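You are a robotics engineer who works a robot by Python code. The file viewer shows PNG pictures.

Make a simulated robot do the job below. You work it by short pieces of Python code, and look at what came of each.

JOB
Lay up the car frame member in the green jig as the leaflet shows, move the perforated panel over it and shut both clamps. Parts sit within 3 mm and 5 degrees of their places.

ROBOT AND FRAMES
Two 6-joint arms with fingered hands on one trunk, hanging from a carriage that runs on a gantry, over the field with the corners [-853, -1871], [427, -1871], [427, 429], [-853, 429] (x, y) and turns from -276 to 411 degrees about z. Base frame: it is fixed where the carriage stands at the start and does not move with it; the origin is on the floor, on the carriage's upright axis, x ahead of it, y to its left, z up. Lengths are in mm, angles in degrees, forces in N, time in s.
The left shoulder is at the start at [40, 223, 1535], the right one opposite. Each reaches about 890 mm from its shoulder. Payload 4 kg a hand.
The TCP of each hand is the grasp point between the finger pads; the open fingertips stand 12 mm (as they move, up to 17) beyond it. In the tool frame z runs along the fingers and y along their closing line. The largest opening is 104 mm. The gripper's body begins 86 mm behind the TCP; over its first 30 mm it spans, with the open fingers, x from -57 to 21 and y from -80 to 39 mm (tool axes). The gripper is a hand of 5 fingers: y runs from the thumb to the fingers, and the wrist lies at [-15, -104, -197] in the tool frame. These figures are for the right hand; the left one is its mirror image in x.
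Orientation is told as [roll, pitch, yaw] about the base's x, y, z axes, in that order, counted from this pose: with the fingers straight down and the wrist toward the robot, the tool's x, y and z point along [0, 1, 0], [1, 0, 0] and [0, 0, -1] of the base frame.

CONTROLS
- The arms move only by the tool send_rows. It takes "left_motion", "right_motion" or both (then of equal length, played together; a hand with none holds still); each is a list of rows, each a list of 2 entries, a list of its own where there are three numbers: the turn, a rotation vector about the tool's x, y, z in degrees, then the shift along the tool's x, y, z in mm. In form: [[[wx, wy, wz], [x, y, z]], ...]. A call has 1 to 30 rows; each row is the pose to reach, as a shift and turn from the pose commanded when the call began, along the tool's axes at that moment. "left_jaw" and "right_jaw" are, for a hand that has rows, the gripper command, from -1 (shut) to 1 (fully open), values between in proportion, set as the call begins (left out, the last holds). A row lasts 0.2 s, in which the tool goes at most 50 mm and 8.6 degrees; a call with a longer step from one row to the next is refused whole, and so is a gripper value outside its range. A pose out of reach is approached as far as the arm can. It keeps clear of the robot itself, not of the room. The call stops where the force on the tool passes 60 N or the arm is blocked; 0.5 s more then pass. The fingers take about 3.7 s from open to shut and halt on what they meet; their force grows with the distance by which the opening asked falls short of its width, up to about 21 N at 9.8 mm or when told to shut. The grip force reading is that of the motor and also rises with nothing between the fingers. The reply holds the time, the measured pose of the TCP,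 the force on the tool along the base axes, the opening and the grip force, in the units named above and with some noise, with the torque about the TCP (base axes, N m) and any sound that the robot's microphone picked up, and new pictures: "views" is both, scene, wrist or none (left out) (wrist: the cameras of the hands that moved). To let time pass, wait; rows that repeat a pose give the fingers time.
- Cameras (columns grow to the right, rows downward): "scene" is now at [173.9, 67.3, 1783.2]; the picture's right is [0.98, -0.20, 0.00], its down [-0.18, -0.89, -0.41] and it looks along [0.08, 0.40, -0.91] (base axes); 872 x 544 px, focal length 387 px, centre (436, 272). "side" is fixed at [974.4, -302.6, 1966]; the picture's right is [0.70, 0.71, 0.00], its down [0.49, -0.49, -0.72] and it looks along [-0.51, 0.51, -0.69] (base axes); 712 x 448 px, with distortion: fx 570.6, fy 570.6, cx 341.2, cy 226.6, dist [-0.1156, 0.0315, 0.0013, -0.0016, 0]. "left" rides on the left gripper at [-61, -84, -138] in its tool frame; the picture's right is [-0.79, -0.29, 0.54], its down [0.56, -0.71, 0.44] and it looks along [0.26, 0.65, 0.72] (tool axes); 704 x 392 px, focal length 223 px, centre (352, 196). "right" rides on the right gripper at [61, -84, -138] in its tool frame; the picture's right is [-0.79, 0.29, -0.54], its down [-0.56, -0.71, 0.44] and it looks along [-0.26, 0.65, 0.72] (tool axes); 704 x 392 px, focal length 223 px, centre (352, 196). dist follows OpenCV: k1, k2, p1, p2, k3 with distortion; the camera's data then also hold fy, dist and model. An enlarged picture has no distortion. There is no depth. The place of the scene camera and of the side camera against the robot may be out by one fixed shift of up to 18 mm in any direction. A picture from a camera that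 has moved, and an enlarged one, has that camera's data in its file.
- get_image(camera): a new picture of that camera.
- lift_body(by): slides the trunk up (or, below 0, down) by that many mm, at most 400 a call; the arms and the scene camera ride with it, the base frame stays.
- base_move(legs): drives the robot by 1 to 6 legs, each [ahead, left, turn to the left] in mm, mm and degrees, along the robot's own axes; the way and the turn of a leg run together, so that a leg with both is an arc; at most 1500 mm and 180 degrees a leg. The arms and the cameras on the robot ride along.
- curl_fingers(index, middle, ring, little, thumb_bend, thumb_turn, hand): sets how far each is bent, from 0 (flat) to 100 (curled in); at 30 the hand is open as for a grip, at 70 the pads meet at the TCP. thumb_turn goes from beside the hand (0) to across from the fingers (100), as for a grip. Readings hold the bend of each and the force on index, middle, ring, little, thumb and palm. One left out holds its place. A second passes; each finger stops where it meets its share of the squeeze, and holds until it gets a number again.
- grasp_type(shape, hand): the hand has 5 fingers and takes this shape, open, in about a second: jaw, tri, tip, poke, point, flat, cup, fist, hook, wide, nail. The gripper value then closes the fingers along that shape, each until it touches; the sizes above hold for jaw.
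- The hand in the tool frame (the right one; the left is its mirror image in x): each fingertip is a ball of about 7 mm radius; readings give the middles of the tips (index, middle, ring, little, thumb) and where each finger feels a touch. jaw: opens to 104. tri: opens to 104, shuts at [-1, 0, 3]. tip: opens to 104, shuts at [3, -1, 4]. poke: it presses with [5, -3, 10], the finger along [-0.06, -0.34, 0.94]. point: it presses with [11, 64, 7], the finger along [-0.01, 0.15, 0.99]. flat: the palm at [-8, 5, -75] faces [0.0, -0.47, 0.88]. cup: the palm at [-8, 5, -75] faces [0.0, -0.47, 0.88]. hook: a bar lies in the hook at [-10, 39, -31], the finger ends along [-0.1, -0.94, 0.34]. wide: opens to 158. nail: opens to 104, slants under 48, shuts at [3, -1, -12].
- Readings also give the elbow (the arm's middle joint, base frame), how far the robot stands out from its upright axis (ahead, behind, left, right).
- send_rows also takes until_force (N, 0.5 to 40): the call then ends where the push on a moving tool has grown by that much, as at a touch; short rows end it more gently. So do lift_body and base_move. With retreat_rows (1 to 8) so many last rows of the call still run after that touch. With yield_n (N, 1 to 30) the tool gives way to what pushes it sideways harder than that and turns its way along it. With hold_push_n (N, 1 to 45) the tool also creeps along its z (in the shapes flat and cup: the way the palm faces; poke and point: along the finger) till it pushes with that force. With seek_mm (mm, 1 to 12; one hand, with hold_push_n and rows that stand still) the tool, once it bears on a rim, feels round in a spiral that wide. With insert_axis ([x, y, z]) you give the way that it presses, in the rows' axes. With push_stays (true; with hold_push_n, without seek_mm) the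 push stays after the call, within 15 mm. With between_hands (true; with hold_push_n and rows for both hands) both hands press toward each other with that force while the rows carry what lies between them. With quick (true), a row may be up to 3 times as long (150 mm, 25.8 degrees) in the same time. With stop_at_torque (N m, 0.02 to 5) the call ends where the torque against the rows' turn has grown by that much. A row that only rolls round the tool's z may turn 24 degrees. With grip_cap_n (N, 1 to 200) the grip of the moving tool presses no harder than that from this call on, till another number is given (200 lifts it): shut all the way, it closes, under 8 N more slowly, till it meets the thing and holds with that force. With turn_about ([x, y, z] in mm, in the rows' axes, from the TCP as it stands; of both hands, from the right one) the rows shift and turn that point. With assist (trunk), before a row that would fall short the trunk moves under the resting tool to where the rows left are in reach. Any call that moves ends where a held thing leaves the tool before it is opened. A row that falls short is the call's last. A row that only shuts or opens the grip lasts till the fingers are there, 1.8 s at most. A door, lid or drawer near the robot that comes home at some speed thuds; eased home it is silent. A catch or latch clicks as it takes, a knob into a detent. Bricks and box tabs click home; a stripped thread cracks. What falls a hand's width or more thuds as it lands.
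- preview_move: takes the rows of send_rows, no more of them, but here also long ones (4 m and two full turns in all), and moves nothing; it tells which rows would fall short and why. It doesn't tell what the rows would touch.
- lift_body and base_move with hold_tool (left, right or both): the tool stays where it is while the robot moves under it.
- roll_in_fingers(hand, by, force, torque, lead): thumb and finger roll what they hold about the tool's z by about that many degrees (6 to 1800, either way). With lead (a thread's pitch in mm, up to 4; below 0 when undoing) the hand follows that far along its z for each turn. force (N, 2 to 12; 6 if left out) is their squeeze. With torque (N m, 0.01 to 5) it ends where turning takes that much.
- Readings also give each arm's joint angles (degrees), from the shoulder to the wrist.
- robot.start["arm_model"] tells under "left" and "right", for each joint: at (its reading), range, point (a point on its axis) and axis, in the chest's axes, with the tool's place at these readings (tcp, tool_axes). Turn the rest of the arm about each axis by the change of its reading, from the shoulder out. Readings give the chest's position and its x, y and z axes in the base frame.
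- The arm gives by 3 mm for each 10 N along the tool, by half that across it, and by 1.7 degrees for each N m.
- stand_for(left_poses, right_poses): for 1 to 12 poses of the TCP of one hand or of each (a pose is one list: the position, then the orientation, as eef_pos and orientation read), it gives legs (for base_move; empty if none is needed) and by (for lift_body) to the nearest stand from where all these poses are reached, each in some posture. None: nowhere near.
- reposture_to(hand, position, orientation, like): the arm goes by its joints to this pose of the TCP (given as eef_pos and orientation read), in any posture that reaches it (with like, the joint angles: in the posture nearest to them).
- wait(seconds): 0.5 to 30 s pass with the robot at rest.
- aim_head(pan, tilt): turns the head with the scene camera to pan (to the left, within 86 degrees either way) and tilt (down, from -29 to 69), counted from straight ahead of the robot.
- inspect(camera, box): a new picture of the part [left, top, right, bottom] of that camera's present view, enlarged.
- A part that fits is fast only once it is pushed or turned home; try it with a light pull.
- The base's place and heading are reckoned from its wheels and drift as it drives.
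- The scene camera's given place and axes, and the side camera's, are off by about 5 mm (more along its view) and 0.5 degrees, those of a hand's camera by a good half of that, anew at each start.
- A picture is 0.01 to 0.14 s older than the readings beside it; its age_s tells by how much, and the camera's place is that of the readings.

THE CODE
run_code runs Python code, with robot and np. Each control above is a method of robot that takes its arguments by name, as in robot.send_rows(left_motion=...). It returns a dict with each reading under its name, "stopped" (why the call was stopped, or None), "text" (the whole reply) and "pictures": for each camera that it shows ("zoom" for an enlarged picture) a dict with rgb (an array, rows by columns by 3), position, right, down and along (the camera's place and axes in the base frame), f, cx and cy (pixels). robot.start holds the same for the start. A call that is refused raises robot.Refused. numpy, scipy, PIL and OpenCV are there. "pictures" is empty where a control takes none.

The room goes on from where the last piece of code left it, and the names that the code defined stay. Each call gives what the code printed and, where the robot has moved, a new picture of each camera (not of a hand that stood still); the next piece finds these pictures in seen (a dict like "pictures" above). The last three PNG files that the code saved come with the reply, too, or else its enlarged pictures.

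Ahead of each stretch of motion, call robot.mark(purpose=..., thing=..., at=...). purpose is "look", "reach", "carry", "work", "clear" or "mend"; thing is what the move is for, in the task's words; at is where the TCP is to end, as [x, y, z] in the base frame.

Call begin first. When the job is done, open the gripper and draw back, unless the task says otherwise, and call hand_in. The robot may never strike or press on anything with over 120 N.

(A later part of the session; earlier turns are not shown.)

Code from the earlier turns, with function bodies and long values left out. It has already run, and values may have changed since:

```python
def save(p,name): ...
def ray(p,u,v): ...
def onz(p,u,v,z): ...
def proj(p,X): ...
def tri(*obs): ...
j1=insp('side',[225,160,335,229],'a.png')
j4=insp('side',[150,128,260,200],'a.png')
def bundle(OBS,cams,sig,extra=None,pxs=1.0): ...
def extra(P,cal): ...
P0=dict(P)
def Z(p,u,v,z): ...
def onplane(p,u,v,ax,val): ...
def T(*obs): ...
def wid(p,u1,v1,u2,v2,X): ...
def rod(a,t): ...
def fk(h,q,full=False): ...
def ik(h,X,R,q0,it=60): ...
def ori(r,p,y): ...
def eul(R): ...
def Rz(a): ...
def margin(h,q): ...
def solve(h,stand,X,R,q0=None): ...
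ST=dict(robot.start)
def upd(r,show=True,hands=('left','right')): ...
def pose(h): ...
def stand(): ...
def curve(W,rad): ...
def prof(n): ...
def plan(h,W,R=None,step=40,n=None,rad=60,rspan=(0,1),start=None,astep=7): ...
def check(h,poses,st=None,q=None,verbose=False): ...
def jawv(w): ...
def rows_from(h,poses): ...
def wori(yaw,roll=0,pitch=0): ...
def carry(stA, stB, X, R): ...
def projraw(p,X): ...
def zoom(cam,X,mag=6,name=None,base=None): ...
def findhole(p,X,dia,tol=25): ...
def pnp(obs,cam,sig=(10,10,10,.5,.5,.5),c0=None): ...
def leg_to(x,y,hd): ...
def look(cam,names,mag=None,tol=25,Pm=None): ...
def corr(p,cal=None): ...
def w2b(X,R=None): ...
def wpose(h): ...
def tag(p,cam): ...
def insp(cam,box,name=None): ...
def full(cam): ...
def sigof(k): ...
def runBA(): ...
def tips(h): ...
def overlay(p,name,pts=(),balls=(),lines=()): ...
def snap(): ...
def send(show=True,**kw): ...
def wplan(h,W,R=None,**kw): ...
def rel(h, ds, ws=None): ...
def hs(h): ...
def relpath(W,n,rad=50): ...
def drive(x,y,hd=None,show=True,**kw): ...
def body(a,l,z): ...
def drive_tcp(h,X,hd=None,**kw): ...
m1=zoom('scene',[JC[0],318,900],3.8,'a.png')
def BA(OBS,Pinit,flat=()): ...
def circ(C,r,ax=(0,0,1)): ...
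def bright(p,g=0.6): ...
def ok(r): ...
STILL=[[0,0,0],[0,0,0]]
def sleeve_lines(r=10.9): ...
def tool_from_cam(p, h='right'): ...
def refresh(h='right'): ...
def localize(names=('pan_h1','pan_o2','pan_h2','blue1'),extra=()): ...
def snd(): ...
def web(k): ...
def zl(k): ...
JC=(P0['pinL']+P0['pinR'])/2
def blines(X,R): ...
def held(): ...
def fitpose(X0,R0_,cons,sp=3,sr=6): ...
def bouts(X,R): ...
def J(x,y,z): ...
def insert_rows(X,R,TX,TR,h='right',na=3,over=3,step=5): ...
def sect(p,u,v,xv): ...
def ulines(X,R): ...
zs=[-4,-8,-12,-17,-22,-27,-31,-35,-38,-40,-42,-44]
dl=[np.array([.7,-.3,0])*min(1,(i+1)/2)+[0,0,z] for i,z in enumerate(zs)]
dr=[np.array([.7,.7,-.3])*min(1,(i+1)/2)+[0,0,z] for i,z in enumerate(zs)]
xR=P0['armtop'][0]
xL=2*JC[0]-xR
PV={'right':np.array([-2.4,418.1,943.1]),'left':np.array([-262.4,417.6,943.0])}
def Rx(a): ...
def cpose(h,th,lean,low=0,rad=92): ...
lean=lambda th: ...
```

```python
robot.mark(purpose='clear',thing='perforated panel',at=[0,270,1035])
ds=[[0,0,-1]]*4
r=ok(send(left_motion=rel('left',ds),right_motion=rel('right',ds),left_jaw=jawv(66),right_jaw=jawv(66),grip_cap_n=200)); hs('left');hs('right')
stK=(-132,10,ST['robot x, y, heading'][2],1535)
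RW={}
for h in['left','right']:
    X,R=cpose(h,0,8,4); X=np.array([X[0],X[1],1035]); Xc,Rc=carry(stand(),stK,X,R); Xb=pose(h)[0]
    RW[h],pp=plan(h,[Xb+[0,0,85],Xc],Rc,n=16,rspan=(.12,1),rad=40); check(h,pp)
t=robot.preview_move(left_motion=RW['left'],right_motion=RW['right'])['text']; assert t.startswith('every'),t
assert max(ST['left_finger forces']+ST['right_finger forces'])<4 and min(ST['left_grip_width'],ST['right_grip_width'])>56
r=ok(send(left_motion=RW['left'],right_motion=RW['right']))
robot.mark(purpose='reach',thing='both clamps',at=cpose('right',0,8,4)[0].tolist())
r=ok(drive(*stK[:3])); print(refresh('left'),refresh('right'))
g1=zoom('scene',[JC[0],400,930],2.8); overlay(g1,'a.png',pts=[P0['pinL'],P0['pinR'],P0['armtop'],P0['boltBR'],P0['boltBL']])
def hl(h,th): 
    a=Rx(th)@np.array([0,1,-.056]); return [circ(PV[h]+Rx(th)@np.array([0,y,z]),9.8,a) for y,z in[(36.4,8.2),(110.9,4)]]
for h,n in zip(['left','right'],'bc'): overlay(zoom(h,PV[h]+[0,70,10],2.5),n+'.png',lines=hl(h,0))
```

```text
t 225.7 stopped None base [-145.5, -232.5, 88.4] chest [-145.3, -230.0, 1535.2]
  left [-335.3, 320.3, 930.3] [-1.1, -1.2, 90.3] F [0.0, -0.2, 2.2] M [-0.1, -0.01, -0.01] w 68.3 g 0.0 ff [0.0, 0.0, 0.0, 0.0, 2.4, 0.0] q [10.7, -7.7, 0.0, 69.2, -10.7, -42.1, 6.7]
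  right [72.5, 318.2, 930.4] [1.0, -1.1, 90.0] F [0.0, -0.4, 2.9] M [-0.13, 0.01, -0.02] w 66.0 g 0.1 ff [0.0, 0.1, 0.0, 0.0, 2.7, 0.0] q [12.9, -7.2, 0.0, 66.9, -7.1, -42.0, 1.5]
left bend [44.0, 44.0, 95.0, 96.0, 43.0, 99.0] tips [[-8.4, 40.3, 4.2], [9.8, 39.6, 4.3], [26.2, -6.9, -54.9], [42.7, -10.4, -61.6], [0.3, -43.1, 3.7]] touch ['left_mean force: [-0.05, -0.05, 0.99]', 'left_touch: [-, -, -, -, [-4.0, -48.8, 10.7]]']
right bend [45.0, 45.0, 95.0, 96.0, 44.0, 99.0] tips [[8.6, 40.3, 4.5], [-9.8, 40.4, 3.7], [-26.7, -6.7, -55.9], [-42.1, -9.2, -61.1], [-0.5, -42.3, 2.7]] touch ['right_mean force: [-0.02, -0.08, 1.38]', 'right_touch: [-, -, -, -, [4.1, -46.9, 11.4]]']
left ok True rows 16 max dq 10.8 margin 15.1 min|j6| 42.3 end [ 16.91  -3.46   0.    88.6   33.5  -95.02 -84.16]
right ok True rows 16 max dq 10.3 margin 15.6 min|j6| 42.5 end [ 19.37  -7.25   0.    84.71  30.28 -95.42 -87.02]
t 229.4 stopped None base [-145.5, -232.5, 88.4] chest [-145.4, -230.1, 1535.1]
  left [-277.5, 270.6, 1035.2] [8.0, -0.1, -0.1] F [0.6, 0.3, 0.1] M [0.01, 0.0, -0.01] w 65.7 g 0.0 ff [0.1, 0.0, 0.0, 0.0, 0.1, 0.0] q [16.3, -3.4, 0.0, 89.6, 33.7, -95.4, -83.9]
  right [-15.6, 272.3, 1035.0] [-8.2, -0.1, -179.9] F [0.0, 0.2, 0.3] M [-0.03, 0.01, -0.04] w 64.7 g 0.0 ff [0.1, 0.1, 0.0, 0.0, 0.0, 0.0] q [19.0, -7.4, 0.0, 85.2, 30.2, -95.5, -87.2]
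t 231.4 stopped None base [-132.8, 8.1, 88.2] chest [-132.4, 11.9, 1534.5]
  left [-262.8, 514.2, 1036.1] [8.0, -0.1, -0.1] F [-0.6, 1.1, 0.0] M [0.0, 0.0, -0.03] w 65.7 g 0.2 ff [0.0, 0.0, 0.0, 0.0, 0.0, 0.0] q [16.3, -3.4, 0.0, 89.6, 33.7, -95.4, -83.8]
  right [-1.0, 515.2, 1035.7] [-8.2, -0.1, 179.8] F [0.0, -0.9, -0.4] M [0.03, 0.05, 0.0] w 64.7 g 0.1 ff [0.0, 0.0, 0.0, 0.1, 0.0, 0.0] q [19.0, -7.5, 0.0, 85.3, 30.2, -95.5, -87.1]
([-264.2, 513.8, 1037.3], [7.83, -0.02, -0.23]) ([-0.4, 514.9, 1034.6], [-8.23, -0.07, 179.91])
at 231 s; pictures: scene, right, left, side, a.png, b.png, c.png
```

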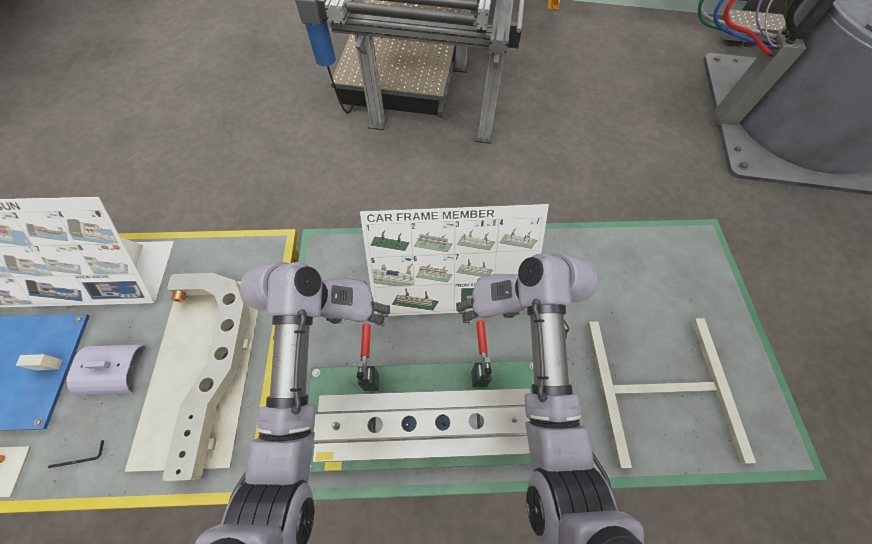

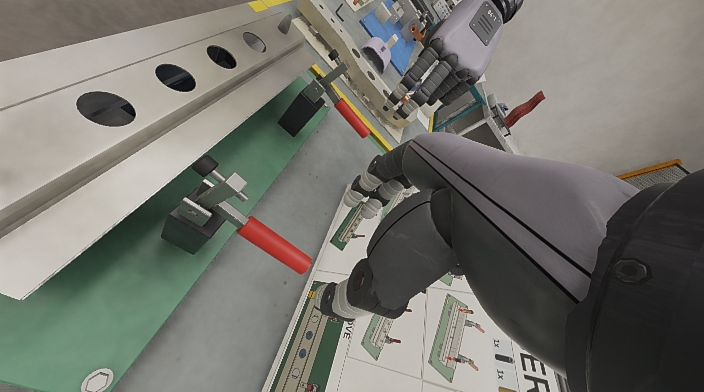

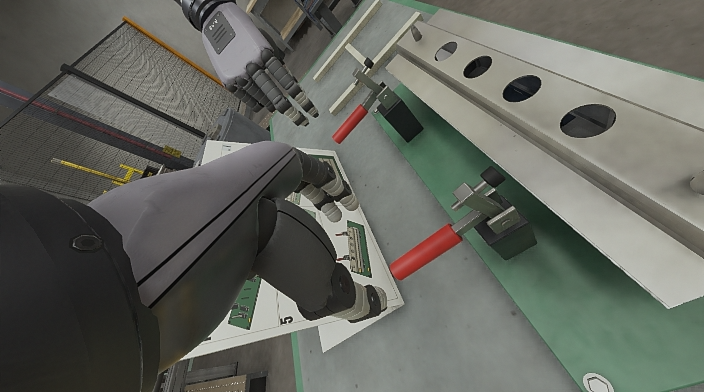

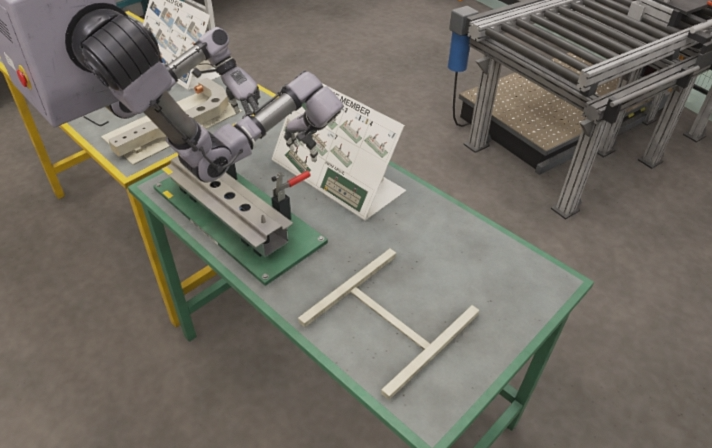

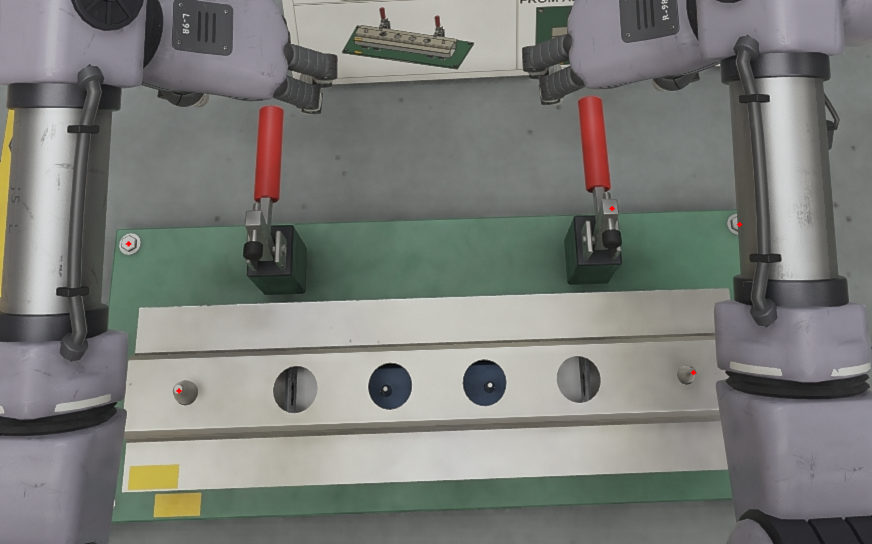

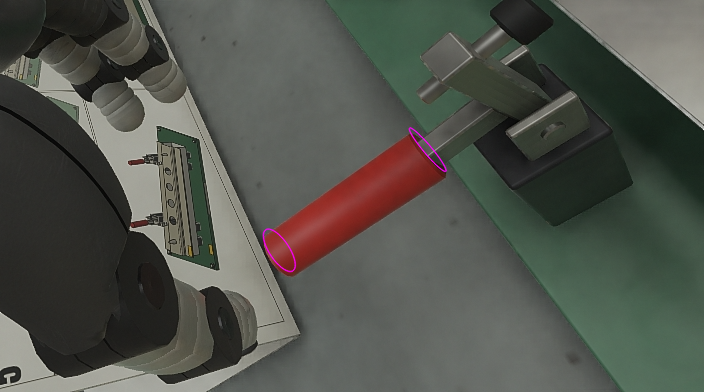

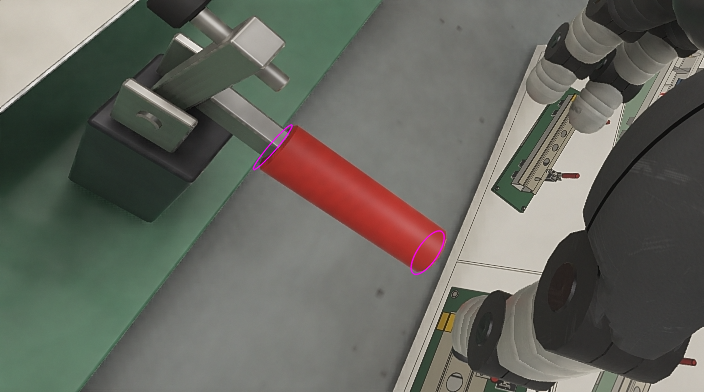

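```python
for h in['left','right']:
    X,R=cpose(h,0,8,3.5,88); RW[h],pp=wplan(h,[X+[0,0,50],X],R,n=8); check(h,pp)
r=ok(send(left_motion=RW['left'],right_motion=RW['right'],left_jaw=jawv(32),right_jaw=jawv(32)))
r=ok(send(left_motion=[STILL]*6,right_motion=[STILL]*6,left_jaw=-1,right_jaw=-1)); hs('left');hs('right'); refresh('left');refresh('right')
for h,n in zip(['left','right'],'ab'): overlay(zoom(h,PV[h]+[0,70,0],2),n+'.png',lines=hl(h,0))
overlay(zoom('side',PV['right']+[0,60,20],6),'c.png',lines=hl('right',0))
```

```text
left ok True rows 8 max dq 3.9 margin 19.8 min|j6| 78.7 end [ 18.39  -2.62   0.    67.55  34.91 -78.71 -95.05]
right ok True rows 8 max dq 4.0 margin 15.8 min|j6| 78.5 end [ 21.63  -5.73   0.    62.46  32.4  -78.5  -97.71]
t 233.5 stopped None base [-132.1, 14.9, 88.2] chest [-132.6, 13.5, 1535.0]
  left [-261.2, 510.4, 927.7] [8.0, -0.2, -0.1] F [0.1, 0.0, -0.7] M [0.0, 0.01, -0.04] w 32.7 g 0.1 ff [0.0, 0.0, 0.0, 0.0, 0.0, 0.1] q [17.8, -2.7, 0.0, 68.0, 35.0, -78.7, -95.2]
  right [-1.9, 512.1, 931.5] [-8.2, -0.1, 179.8] F [0.6, 0.0, -0.8] M [0.03, 0.01, 0.02] w 33.1 g 0.0 ff [0.0, 0.1, 0.0, 0.1, 0.0, 0.1] q [20.5, -5.9, 0.0, 64.1, 32.3, -78.8, -97.5]
t 237.1 stopped None base [-132.1, 14.9, 88.2] chest [-133.0, 13.4, 1535.0]
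  left [-262.3, 509.4, 928.1] [8.0, -0.2, 0.0] F [-2.7, 0.4, -0.9] M [0.01, -0.11, 0.05] w 0.3 g 21.2 ff [7.3, 0.0, 0.1, 0.1, 9.7, 0.0] q [17.8, -2.5, 0.0, 67.9, 35.3, -78.6, -95.2]
  right [-2.2, 510.0, 930.9] [-8.2, -0.2, 179.7] F [0.3, 0.1, -0.1] M [-0.02, 0.08, -0.05] w 0.0 g 21.2 ff [11.1, 1.4, 0.0, 0.1, 21.0, 0.0] q [20.4, -5.8, 0.0, 64.4, 32.4, -78.9, -97.3]
left bend [71.0, 73.0, 100.0, 100.0, 69.0, 100.0] tips [[-6.1, 2.7, 3.2], [9.5, -2.0, 0.7], [27.2, -3.9, -65.9], [42.8, -6.3, -71.4], [0.0, -5.5, 1.0]] touch ['left_mean force: [-1.58, 0.51, -0.03]', 'left_touch: [[-7.0, 9.0, -17.7], -, -, -, [0.0, -9.2, -19.8]]']
right bend [70.0, 72.0, 100.0, 100.0, 71.0, 100.0] tips [[5.8, 5.5, 3.8], [-9.8, -1.5, 1.9], [-27.1, -3.6, -65.9], [-42.2, -7.2, -71.4], [-0.2, -4.3, 0.1]] touch ['right_mean force: [0.17, 0.12, -0.09]', 'right_touch: [[7.0, 11.2, -16.7], [-11.3, 10.7, -12.2], -, -, [-0.7, -4.6, -6.3]]']
at 237 s; pictures: scene, right, left, side, a.png, b.png, c.png
```

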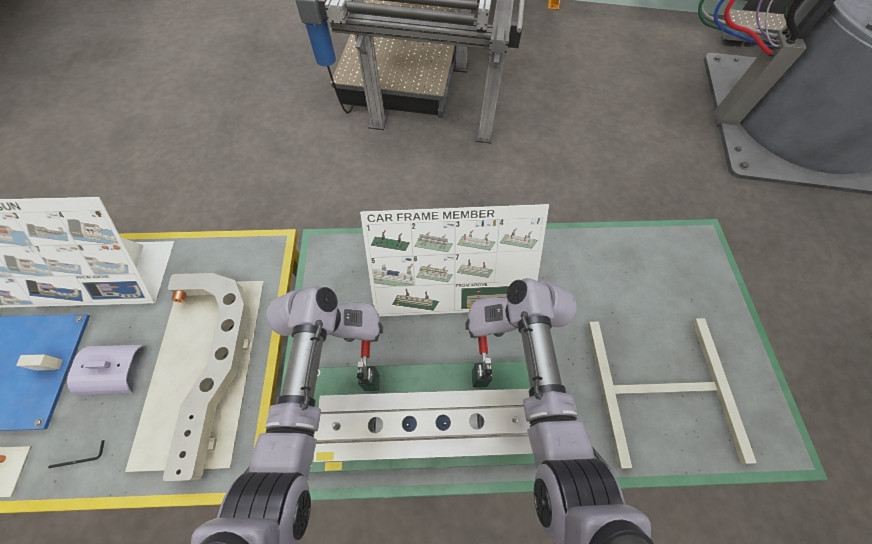

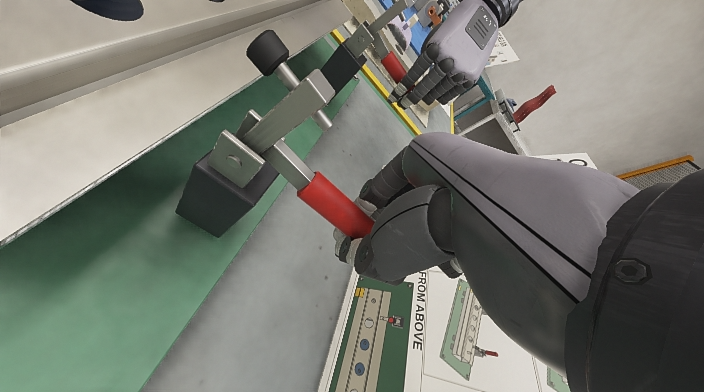

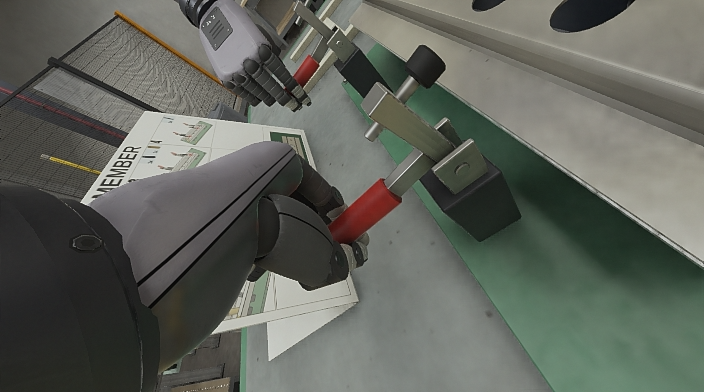

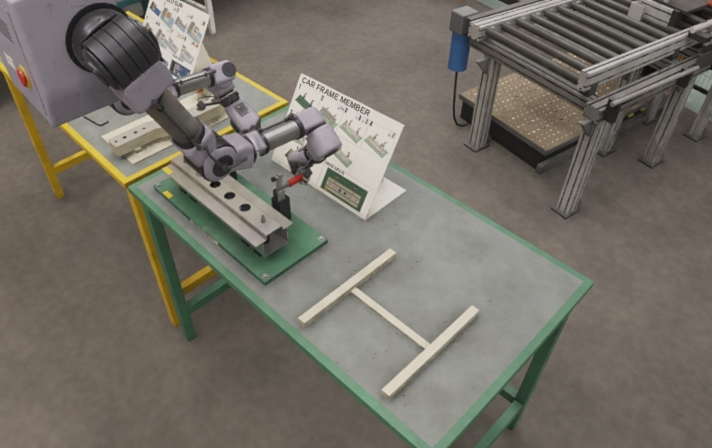

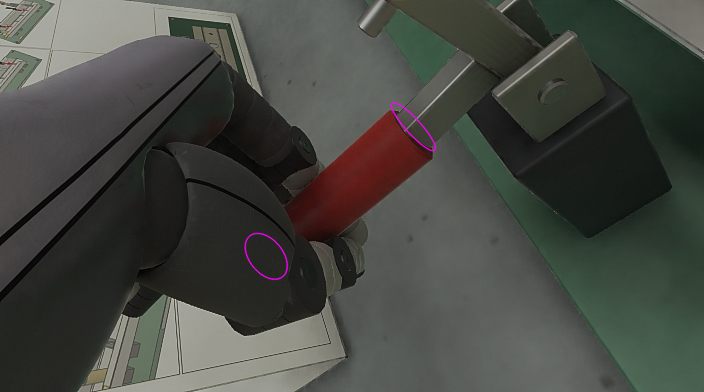

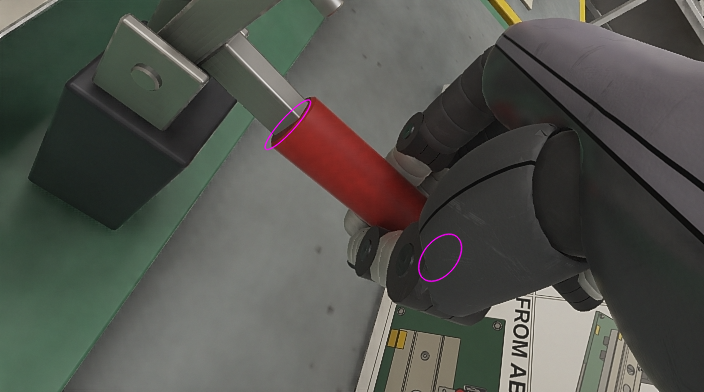

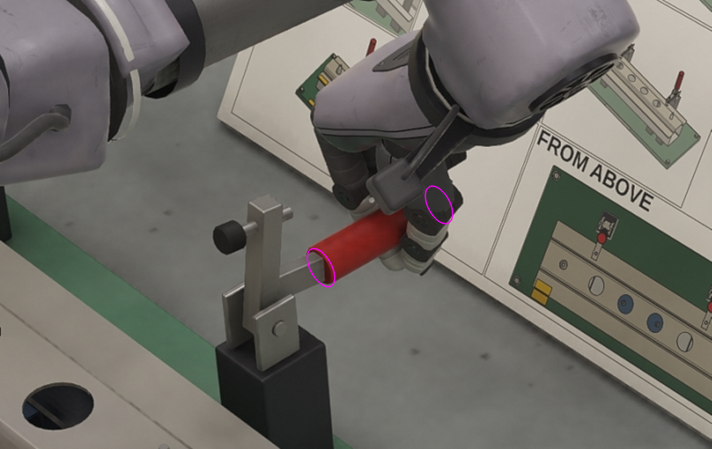

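```python
lean=lambda th: 8+th*0.68
robot.mark(purpose='work',thing='both clamps',at=cpose('right',100,lean(100),2,88)[0].tolist())
def arc(h,ths,low=2): return [w2b(*cpose(h,t,lean(t),low,88)) for t in ths]
for h in['left','right']: check(h,arc(h,np.linspace(4,106,20)))
t=robot.preview_move(left_motion=rows_from('left',arc('left',np.linspace(4,106,20))),right_motion=rows_from('right',arc('right',np.linspace(4,106,20))))['text']; assert t.startswith('every'),t
ths=80*prof(16)
r=send(left_motion=rows_from('left',arc('left',ths)),right_motion=rows_from('right',arc('right',ths)),until_force=20); hs('left');hs('right'); snd(); refresh('left');refresh('right')
for h,n in zip(['left','right'],'ab'): overlay(zoom(h,PV[h]+[0,-10,20],1.6),n+'.png',lines=hl(h,80))
overlay(zoom('side',PV['right']+[0,-10,40],5),'c.png',lines=hl('right',80))
```

```text
left ok False rows 20 max dq 11.1 margin 0.0 min|j6| 34.0 end [ -28.61    3.97    0.    108.71   94.08  -33.96 -172.  ]
right ok False rows 20 max dq 9.7 margin 0.0 min|j6| 38.5 end [ -26.32    0.97    0.    107.53   89.19  -38.5  -172.  ]
Traceback (most recent call last):
  File "code94", line 6, in <module>
    t=robot.preview_move(left_motion=rows_from('left',arc('left',np.linspace(4,106,20))),right_motion=rows_from('right',arc('right',np.linspace(4,106,20))))['text']; assert t.startswith('every'),t
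                                                                                                                                                                             ~~~~~~~~~~~~^^^^^^^^^
AssertionError: left hand would fall short: row 20 (row 20: joint 6 at its end (1 is at the shoulder); short by 6.0 mm and 3.0 degrees; another posture of the arm reaches the last pose; with assist the robot looks for a place from which the rows are in reach)
right hand would fall short: row 20 (row 20: joint 6 at its end (1 is at the shoulder); short by 3.0 mm and 2.0 degrees; another posture of the arm reaches the last pose; with assist the robot looks for a place from which the rows are in reach)
left fingertips at the last pose, as now bent (base frame): [[-256.0, 405.0, 1018.0], [-261.0, 405.0, 1034.0], [-263.0, 343.0, 1062.0], [-266.0, 340.0, 1079.0], [-264.0, 404.0, 1024.0]]
right fingertips at the last pose, as now bent (base frame): [[-6.0, 409.0, 1019.0], [0.0, 410.0, 1035.0], [3.0, 346.0, 1064.0], [6.0, 344.0, 1080.0], [3.0, 408.0, 1025.0]]
at 237 s; pictures: scene, side
```

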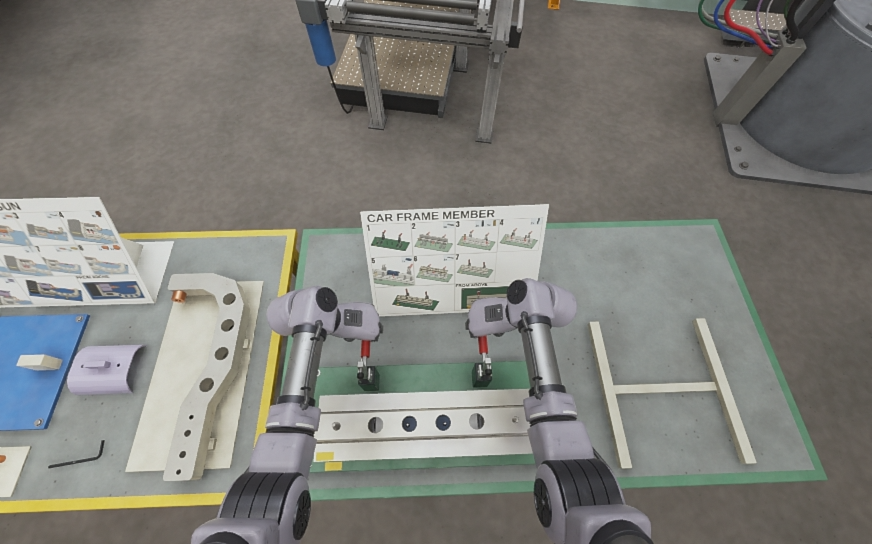

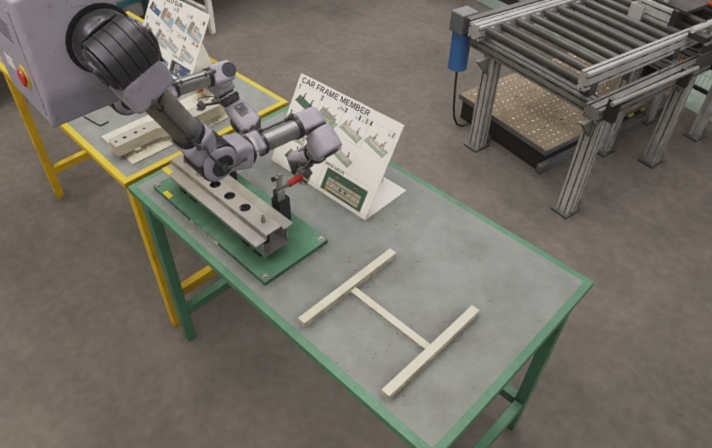

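```python
lean=lambda th: min(8+th*0.68,72)
for h in['left','right']: check(h,arc(h,np.linspace(4,112,20)))
t=robot.preview_move(left_motion=rows_from('left',arc('left',np.linspace(4,112,20))),right_motion=rows_from('right',arc('right',np.linspace(4,112,20))))['text']; assert t.startswith('every'),t
ths=80*prof(16)
r=send(left_motion=rows_from('left',arc('left',ths)),right_motion=rows_from('right',arc('right',ths)),until_force=20); hs('left');hs('right'); snd(); refresh('left');refresh('right')
for h,n in zip(['left','right'],'ab'): overlay(zoom(h,PV[h]+[0,-10,20],1.6),n+'.png',lines=hl(h,80))
overlay(zoom('side',PV['right']+[0,-10,40],5),'c.png',lines=hl('right',80))
```

```text
left ok True rows 20 max dq 7.8 margin 11.1 min|j6| 36.4 end [ -29.94    0.63    0.    113.12   75.68  -36.44 -160.95]
right ok True rows 20 max dq 7.1 margin 10.7 min|j6| 41.2 end [ -27.56   -2.12    0.    111.8    72.97  -41.16 -161.26]
t 242.7 stopped None base [-132.1, 14.9, 88.2] chest [-133.1, 12.6, 1535.5]
  left [-261.4, 442.4, 1024.0] [62.8, 0.2, 0.3] F [-6.6, 2.0, -1.4] M [0.03, -0.07, -0.07] w 0.3 g 20.5 ff [5.6, 0.1, 0.1, 0.0, 10.9, 0.0] q [-21.3, -3.7, 0.0, 112.5, 53.8, -44.9, -137.6]
  right [-0.8, 447.7, 1025.9] [-62.4, 0.1, -179.9] F [-0.1, 2.5, -0.3] M [0.06, 0.09, 0.01] w 0.0 g 20.9 ff [10.3, 0.0, 0.0, 0.0, 8.9, 0.0] q [-18.3, -6.2, 0.0, 110.9, 52.4, -49.7, -138.9]
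left bend [71.0, 74.0, 100.0, 100.0, 69.0, 100.0] tips [[-6.1, 2.7, 3.2], [10.6, -2.2, 0.3], [27.2, -3.9, -65.9], [42.8, -6.3, -71.4], [-0.1, -5.7, 1.7]] touch ['left_touch: [[-7.9, 7.8, -16.9], -, -, -, [-2.0, -10.9, -20.4]]']
right bend [70.0, 73.0, 100.0, 100.0, 71.0, 100.0] tips [[5.8, 5.5, 3.8], [-9.8, -2.6, 1.1], [-27.1, -3.6, -65.9], [-42.2, -7.2, -71.4], [0.6, -3.8, 1.0]] touch ['right_touch: [[8.6, 9.6, -15.1], -, -, -, [1.1, -7.6, -20.2]]']
[]
at 243 s; pictures: scene, right, left, side, a.png, b.png, c.png
```

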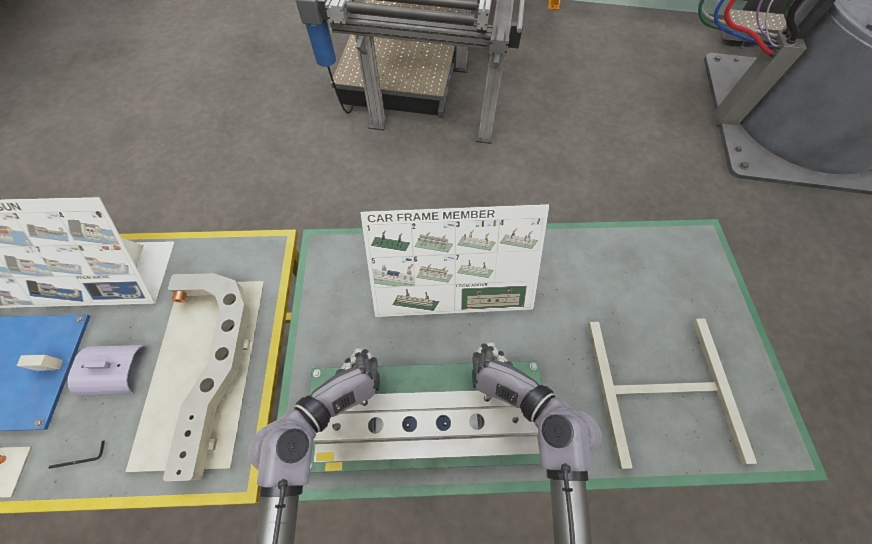

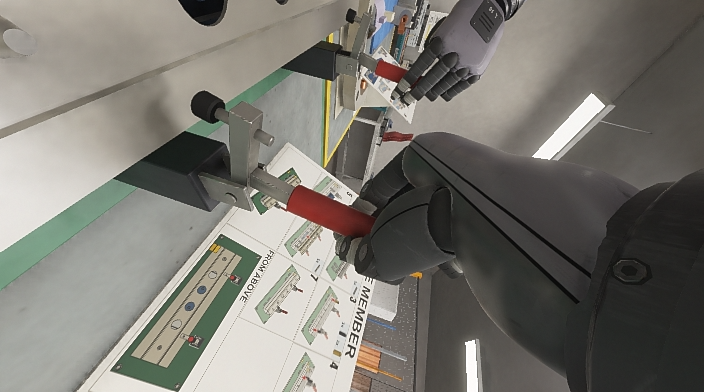

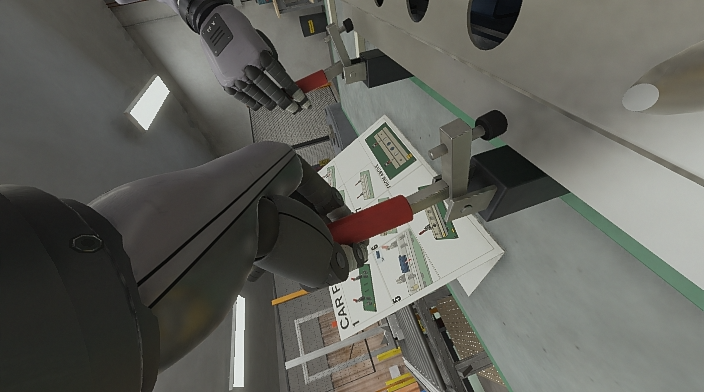

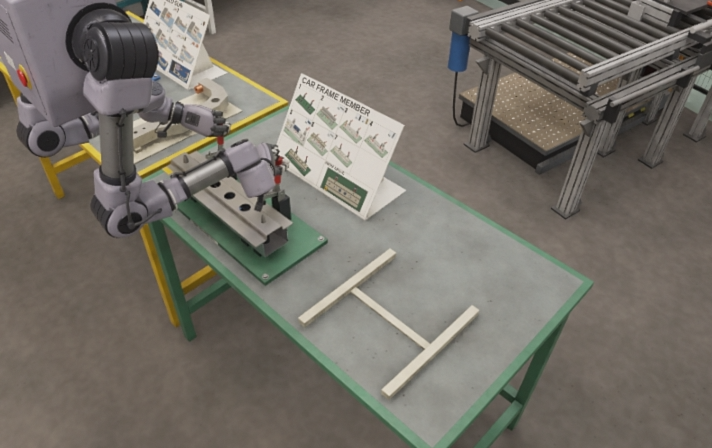

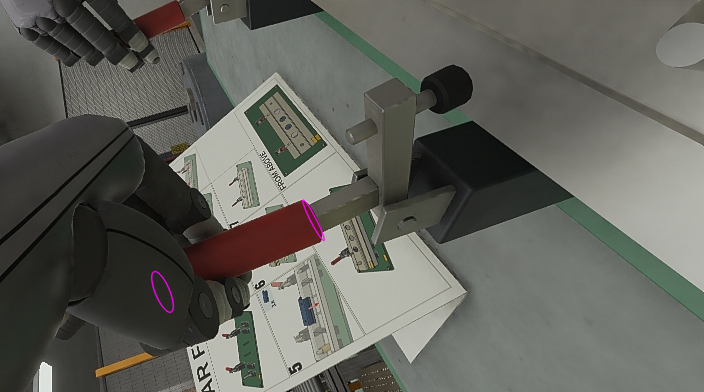

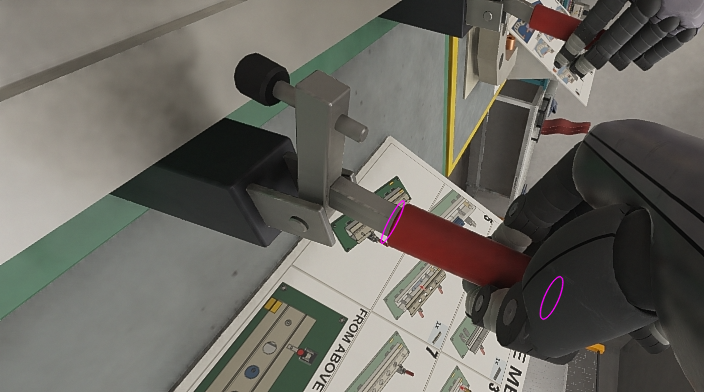

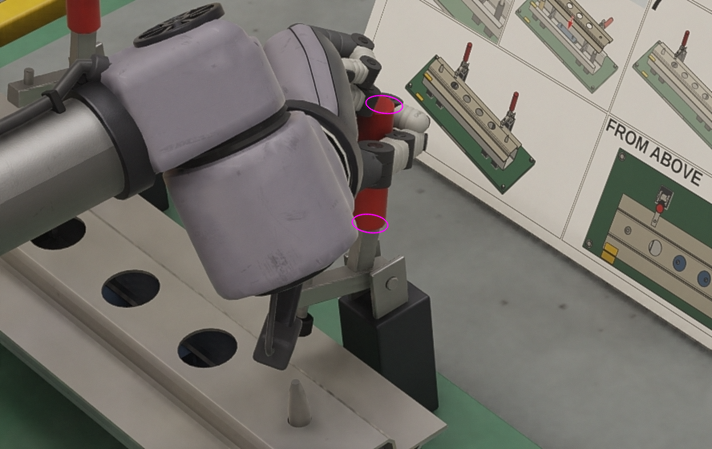

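```python
print(PV)
for h in ('left','right'):
    print(h, wpose(h))
    for th in (80,90,100,106):
        p=arc(h,[th])[0]
        print(th, np.round(p[0],1))
overlay(zoom('left',PV['left']+np.array([0,-10,20]),1.6),'a.png',lines=hl('left',80))
overlay(zoom('right',PV['right']+np.array([0,-10,20]),1.6),'b.png',lines=hl('right',80))
overlay(zoom('side',np.array([-132,400,960]),4),'c.png')
```

```text
{'right': array([ -2.4, 418.1, 943.1]), 'left': array([-262.4,  417.6,  943. ])}
left (array([-263.71,  442.41, 1025.8 ]), array([[ 0.  ,  1.  , -0.01],
       [ 0.46,  0.  ,  0.89],
       [ 0.89, -0.  , -0.46]]))
80 [-263.5  443.  1024.7]
90 [-263.5  428.2 1027. ]
100 [-263.5  413.2 1025.6]
106 [-263.5  404.3 1023. ]
right (array([  -0.51,  447.3 , 1026.1 ]), array([[ 0.  , -1.  ,  0.  ],
       [-0.46, -0.  ,  0.89],
       [-0.89, -0.  , -0.46]]))
80 [  -0.5  443.5 1024.8]
90 [  -0.5  428.7 1027.1]
100 [  -0.5  413.7 1025.7]
106 [  -0.5  404.9 1023.1]
at 243 s; pictures: a.png, b.png, c.png
```

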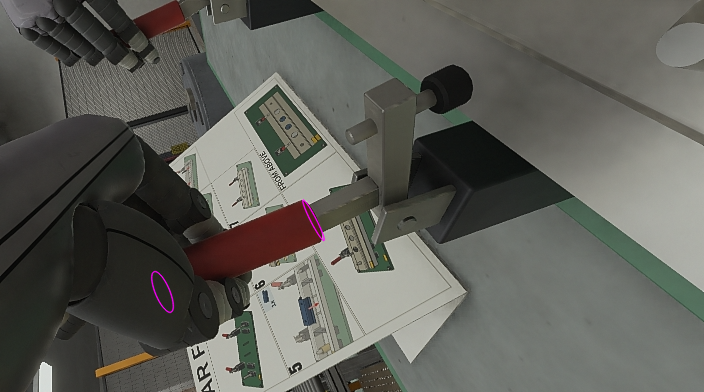

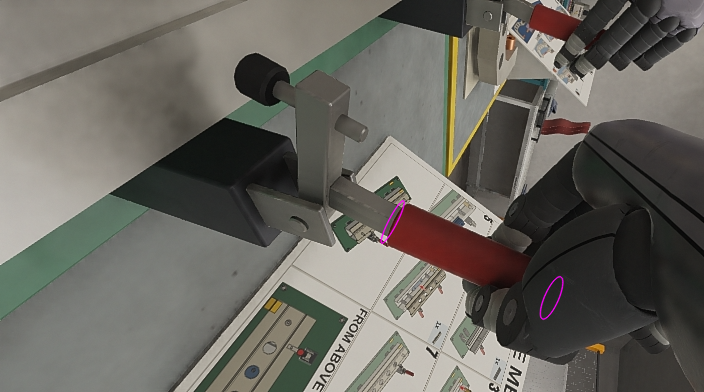

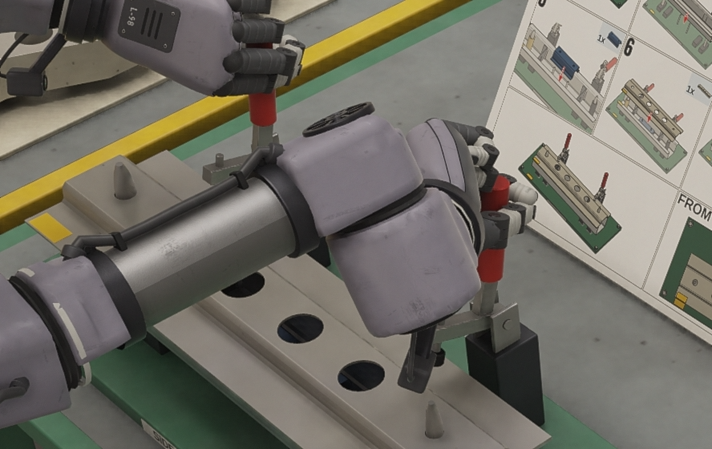

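```python
ths=[83,86,89,92,94,96,98,100,101.5,103]
robot.mark(purpose='work',thing='both clamps',at=np.round(arc('right',[103])[0][0]).tolist())
r=send(left_motion=rows_from('left',arc('left',ths)),right_motion=rows_from('right',arc('right',ths)),until_force=25)
snd()
overlay(zoom('left',PV['left']+np.array([0,-15,10]),1.4),'a.png',lines=hl('left',100))
overlay(zoom('right',PV['right']+np.array([0,-15,10]),1.4),'b.png',lines=hl('right',100))
overlay(zoom('side',np.array([-132,400,960]),4),'c.png')
```

```text
t 245.2 stopped None base [-132.1, 15.0, 88.2] chest [-132.8, 17.0, 1535.3]
  left [-262.6, 423.5, 1027.1] [72.4, -0.1, 0.2] F [-6.5, 18.1, 3.1] M [-0.04, -0.08, -0.15] w 0.3 g 20.7 ff [8.5, 0.0, 0.0, 0.0, 14.5, 0.0] q [-26.7, -0.3, 0.0, 112.1, 72.3, -37.3, -157.5]
  right [-0.5, 422.2, 1028.7] [-72.7, -0.4, 180.0] F [0.8, 21.1, 0.0] M [0.01, 0.09, -0.04] w 0.0 g 21.1 ff [13.9, 0.0, 0.0, 0.0, 14.5, 0.0] q [-24.5, -2.6, 0.0, 111.1, 70.5, -41.8, -158.3]
['heard: click, click']
at 245 s; pictures: scene, right, left, side, a.png, b.png, c.png
```

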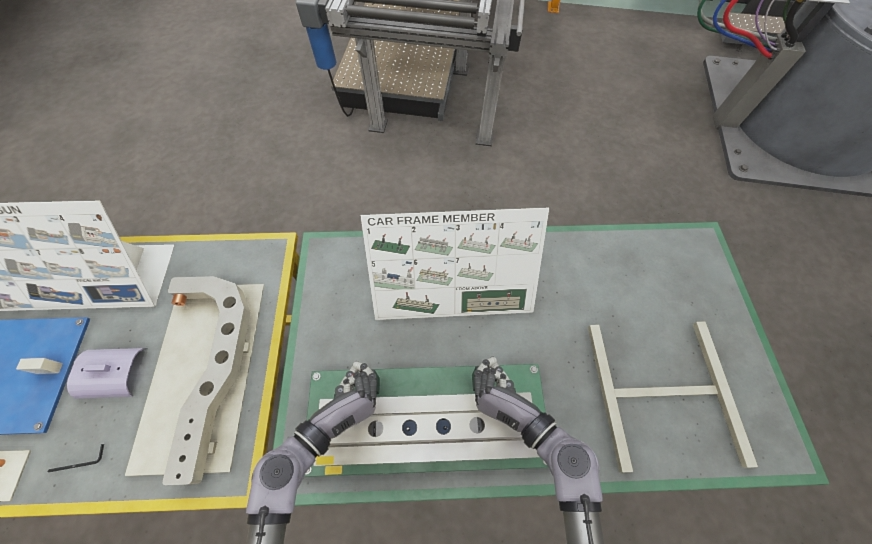

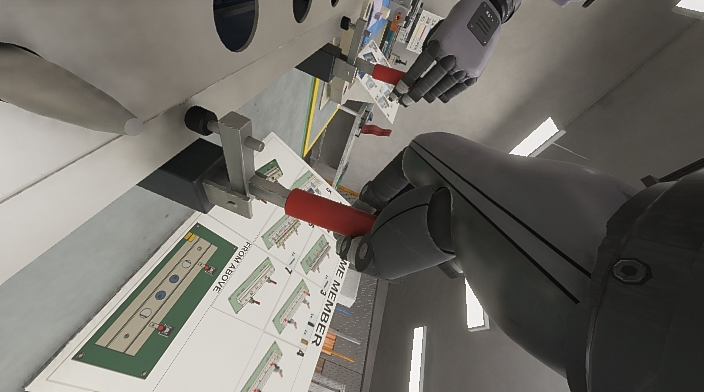

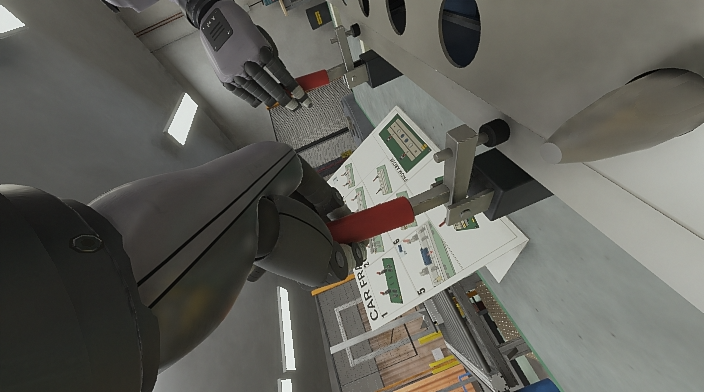

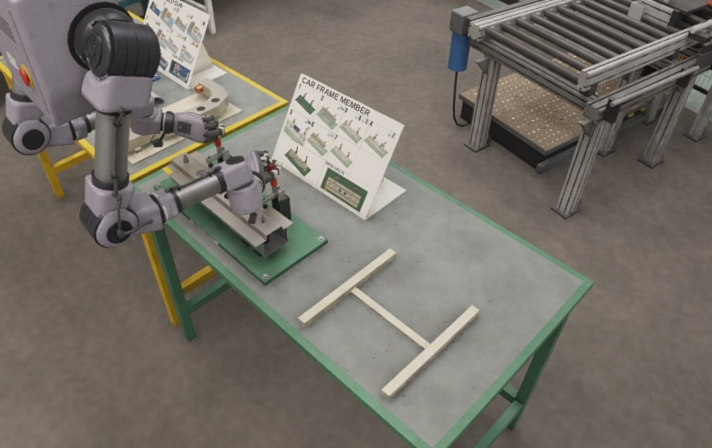

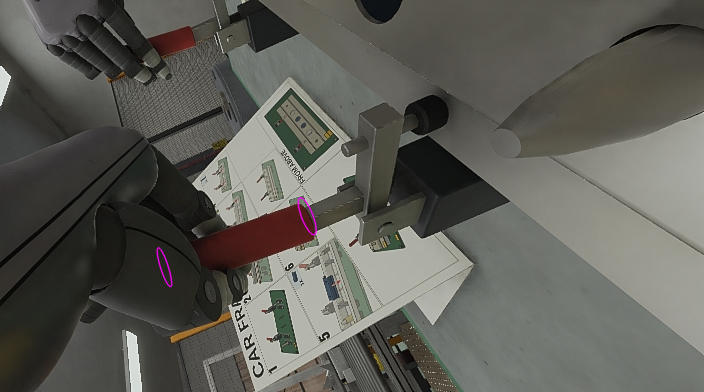

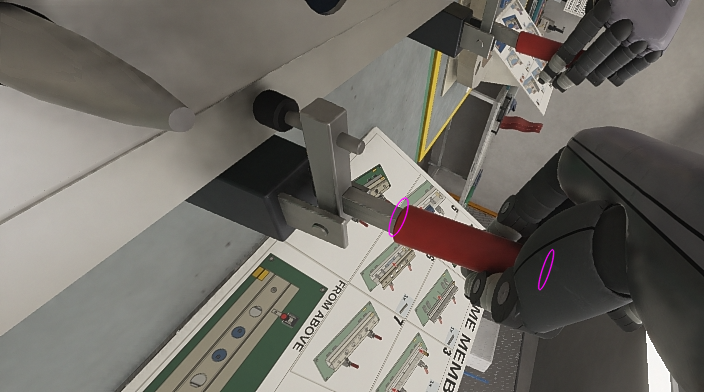

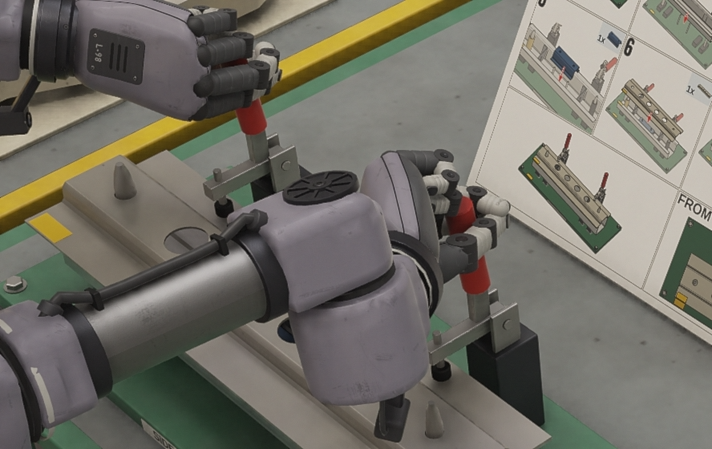

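```python
print(r['text'])
for h in ('left','right'): print(wpose(h))
overlay(zoom('left',PV['left']+np.array([0,-30,-8]),3.5),'a.png')
overlay(zoom('right',PV['right']+np.array([0,-30,-8]),3.5),'b.png')
overlay(zoom('side',np.array([-132,400,960]),5),'c.png',lines=hl('left',100)+hl('right',100))
```

```text
time_s: 245.2
left_eef_pos: [-262.6, 423.5, 1027.1]
left_orientation: [72.4, -0.1, 0.2]
left_ft_force: [-6.5, 18.1, 3.1]
left_moment: [-0.04, -0.08, -0.15]
left_grip_width: 0.3
left_grasp_force: 20.7
left_shape: tri
left_bend: [71.0, 73.0, 100.0, 100.0, 69.0, 100.0]
left_finger forces: [8.5, 0.0, 0.0, 0.0, 14.5, 0.0]
left_fingertips: [[-6.1, 2.7, 3.2], [10.6, -2.2, 0.3], [27.2, -3.9, -65.9], [42.8, -6.3, -71.4], [0.2, -4.6, 0.9]]
left_touch: [[-8.5, 7.8, -16.6], -, -, -, [-1.6, -8.7, -20.3]]
left_joint angles: [-26.7, -0.3, 0.0, 112.1, 72.3, -37.3, -157.5]
left_elbow: [-355.3, -66.4, 1212.8]
right_eef_pos: [-0.5, 422.2, 1028.7]
right_orientation: [-72.7, -0.4, 180.0]
right_ft_force: [0.8, 21.1, 0.0]
right_moment: [0.01, 0.09, -0.04]
right_grip_width: 0.0
right_grasp_force: 21.1
right_shape: tri
right_bend: [68.0, 73.0, 100.0, 100.0, 72.0, 100.0]
right_finger forces: [13.9, 0.0, 0.0, 0.0, 14.5, 0.0]
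right_fingertips: [[6.1, 6.8, 4.9], [-9.8, -2.6, 1.1], [-27.1, -3.6, -65.9], [-42.2, -7.2, -71.4], [-0.8, -3.2, 1.3]]
right_touch: [[8.7, 10.6, -18.1], -, -, -, [1.9, -6.9, -19.5]]
right_joint angles: [-24.5, -2.6, 0.0, 111.1, 70.5, -41.8, -158.3]
right_elbow: [73.6, -67.7, 1211.1]
left joints allow a turn about the tool's z of: [20.0, -20.0]
right joints allow a turn about the tool's z of: [30.0, -20.0]
trunk travel left (down, up): [-708.0, 92.0]
robot x, y, heading: [-132.1, 15.0, 88.2]
stands out: [429.0, 140.0, 299.0, 286.0]
chest position: [-132.8, 17.0, 1535.3]
chest axes: [[0.0312, 0.9995, 0.0053], [-0.9995, 0.0312, 0.0009], [0.0008, -0.0053, 1.0]]
head pan, tilt: [-0.1, 63.9]
heard: click, click
(array([-263.01,  423.91, 1027.1 ]), array([[-0.  ,  1.  , -0.  ],
       [ 0.3 ,  0.  ,  0.95],
       [ 0.95,  0.  , -0.3 ]]))
(array([  -0.91,  422.6 , 1028.7 ]), array([[-0.01, -1.  , -0.  ],
       [-0.3 ,  0.  ,  0.95],
       [-0.95,  0.01, -0.3 ]]))
at 245 s; pictures: a.png, b.png, c.png
```

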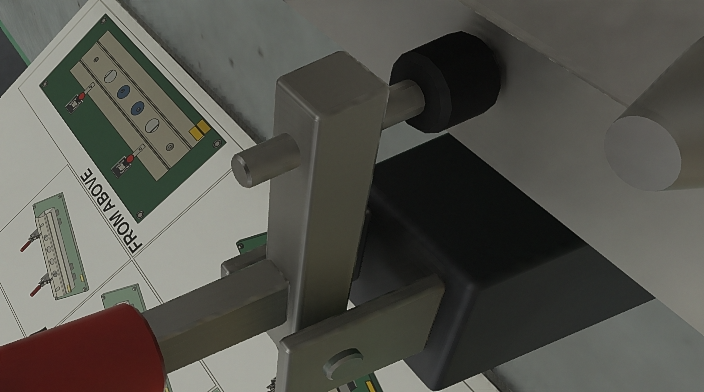

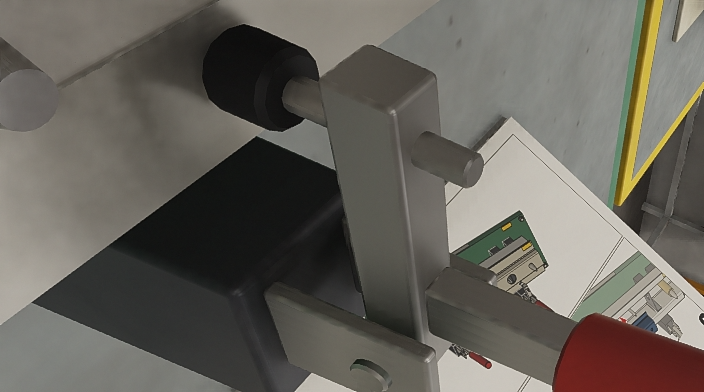

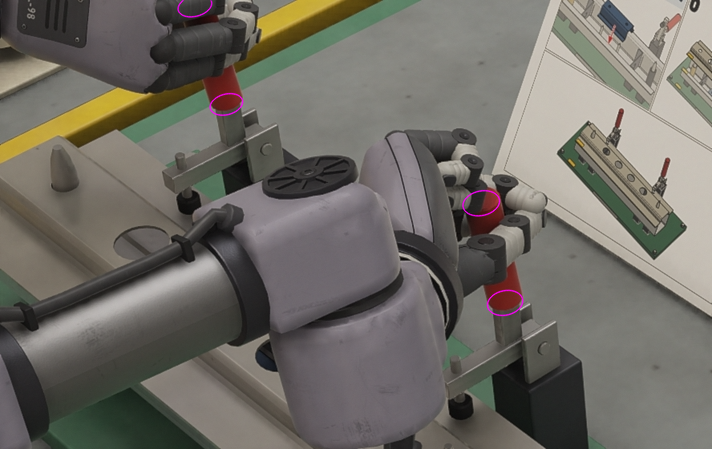

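```python
print(STILL)
W=[[0,-6,2],[0,-18,7],[0,-34,16],[0,-52,30],[0,-68,48],[0,-82,68],[0,-92,86],[0,-98,97],[0,-100,100]]
pv=robot.preview_move(left_motion=rel('left',W),right_motion=rel('right',W))
print(pv['text'])
```

```text
[[0, 0, 0], [0, 0, 0]]
every row is in reach
left fingertips at the last pose, as now bent (base frame): [[-257.0, 310.0, 1117.0], [-263.0, 312.0, 1133.0], [-264.0, 255.0, 1170.0], [-267.0, 255.0, 1187.0], [-265.0, 310.0, 1123.0]]
right fingertips at the last pose, as now bent (base frame): [[-8.0, 312.0, 1117.0], [2.0, 313.0, 1134.0], [3.0, 255.0, 1171.0], [6.0, 255.0, 1188.0], [2.0, 310.0, 1124.0]]
at 245 s; pictures: scene, side
```

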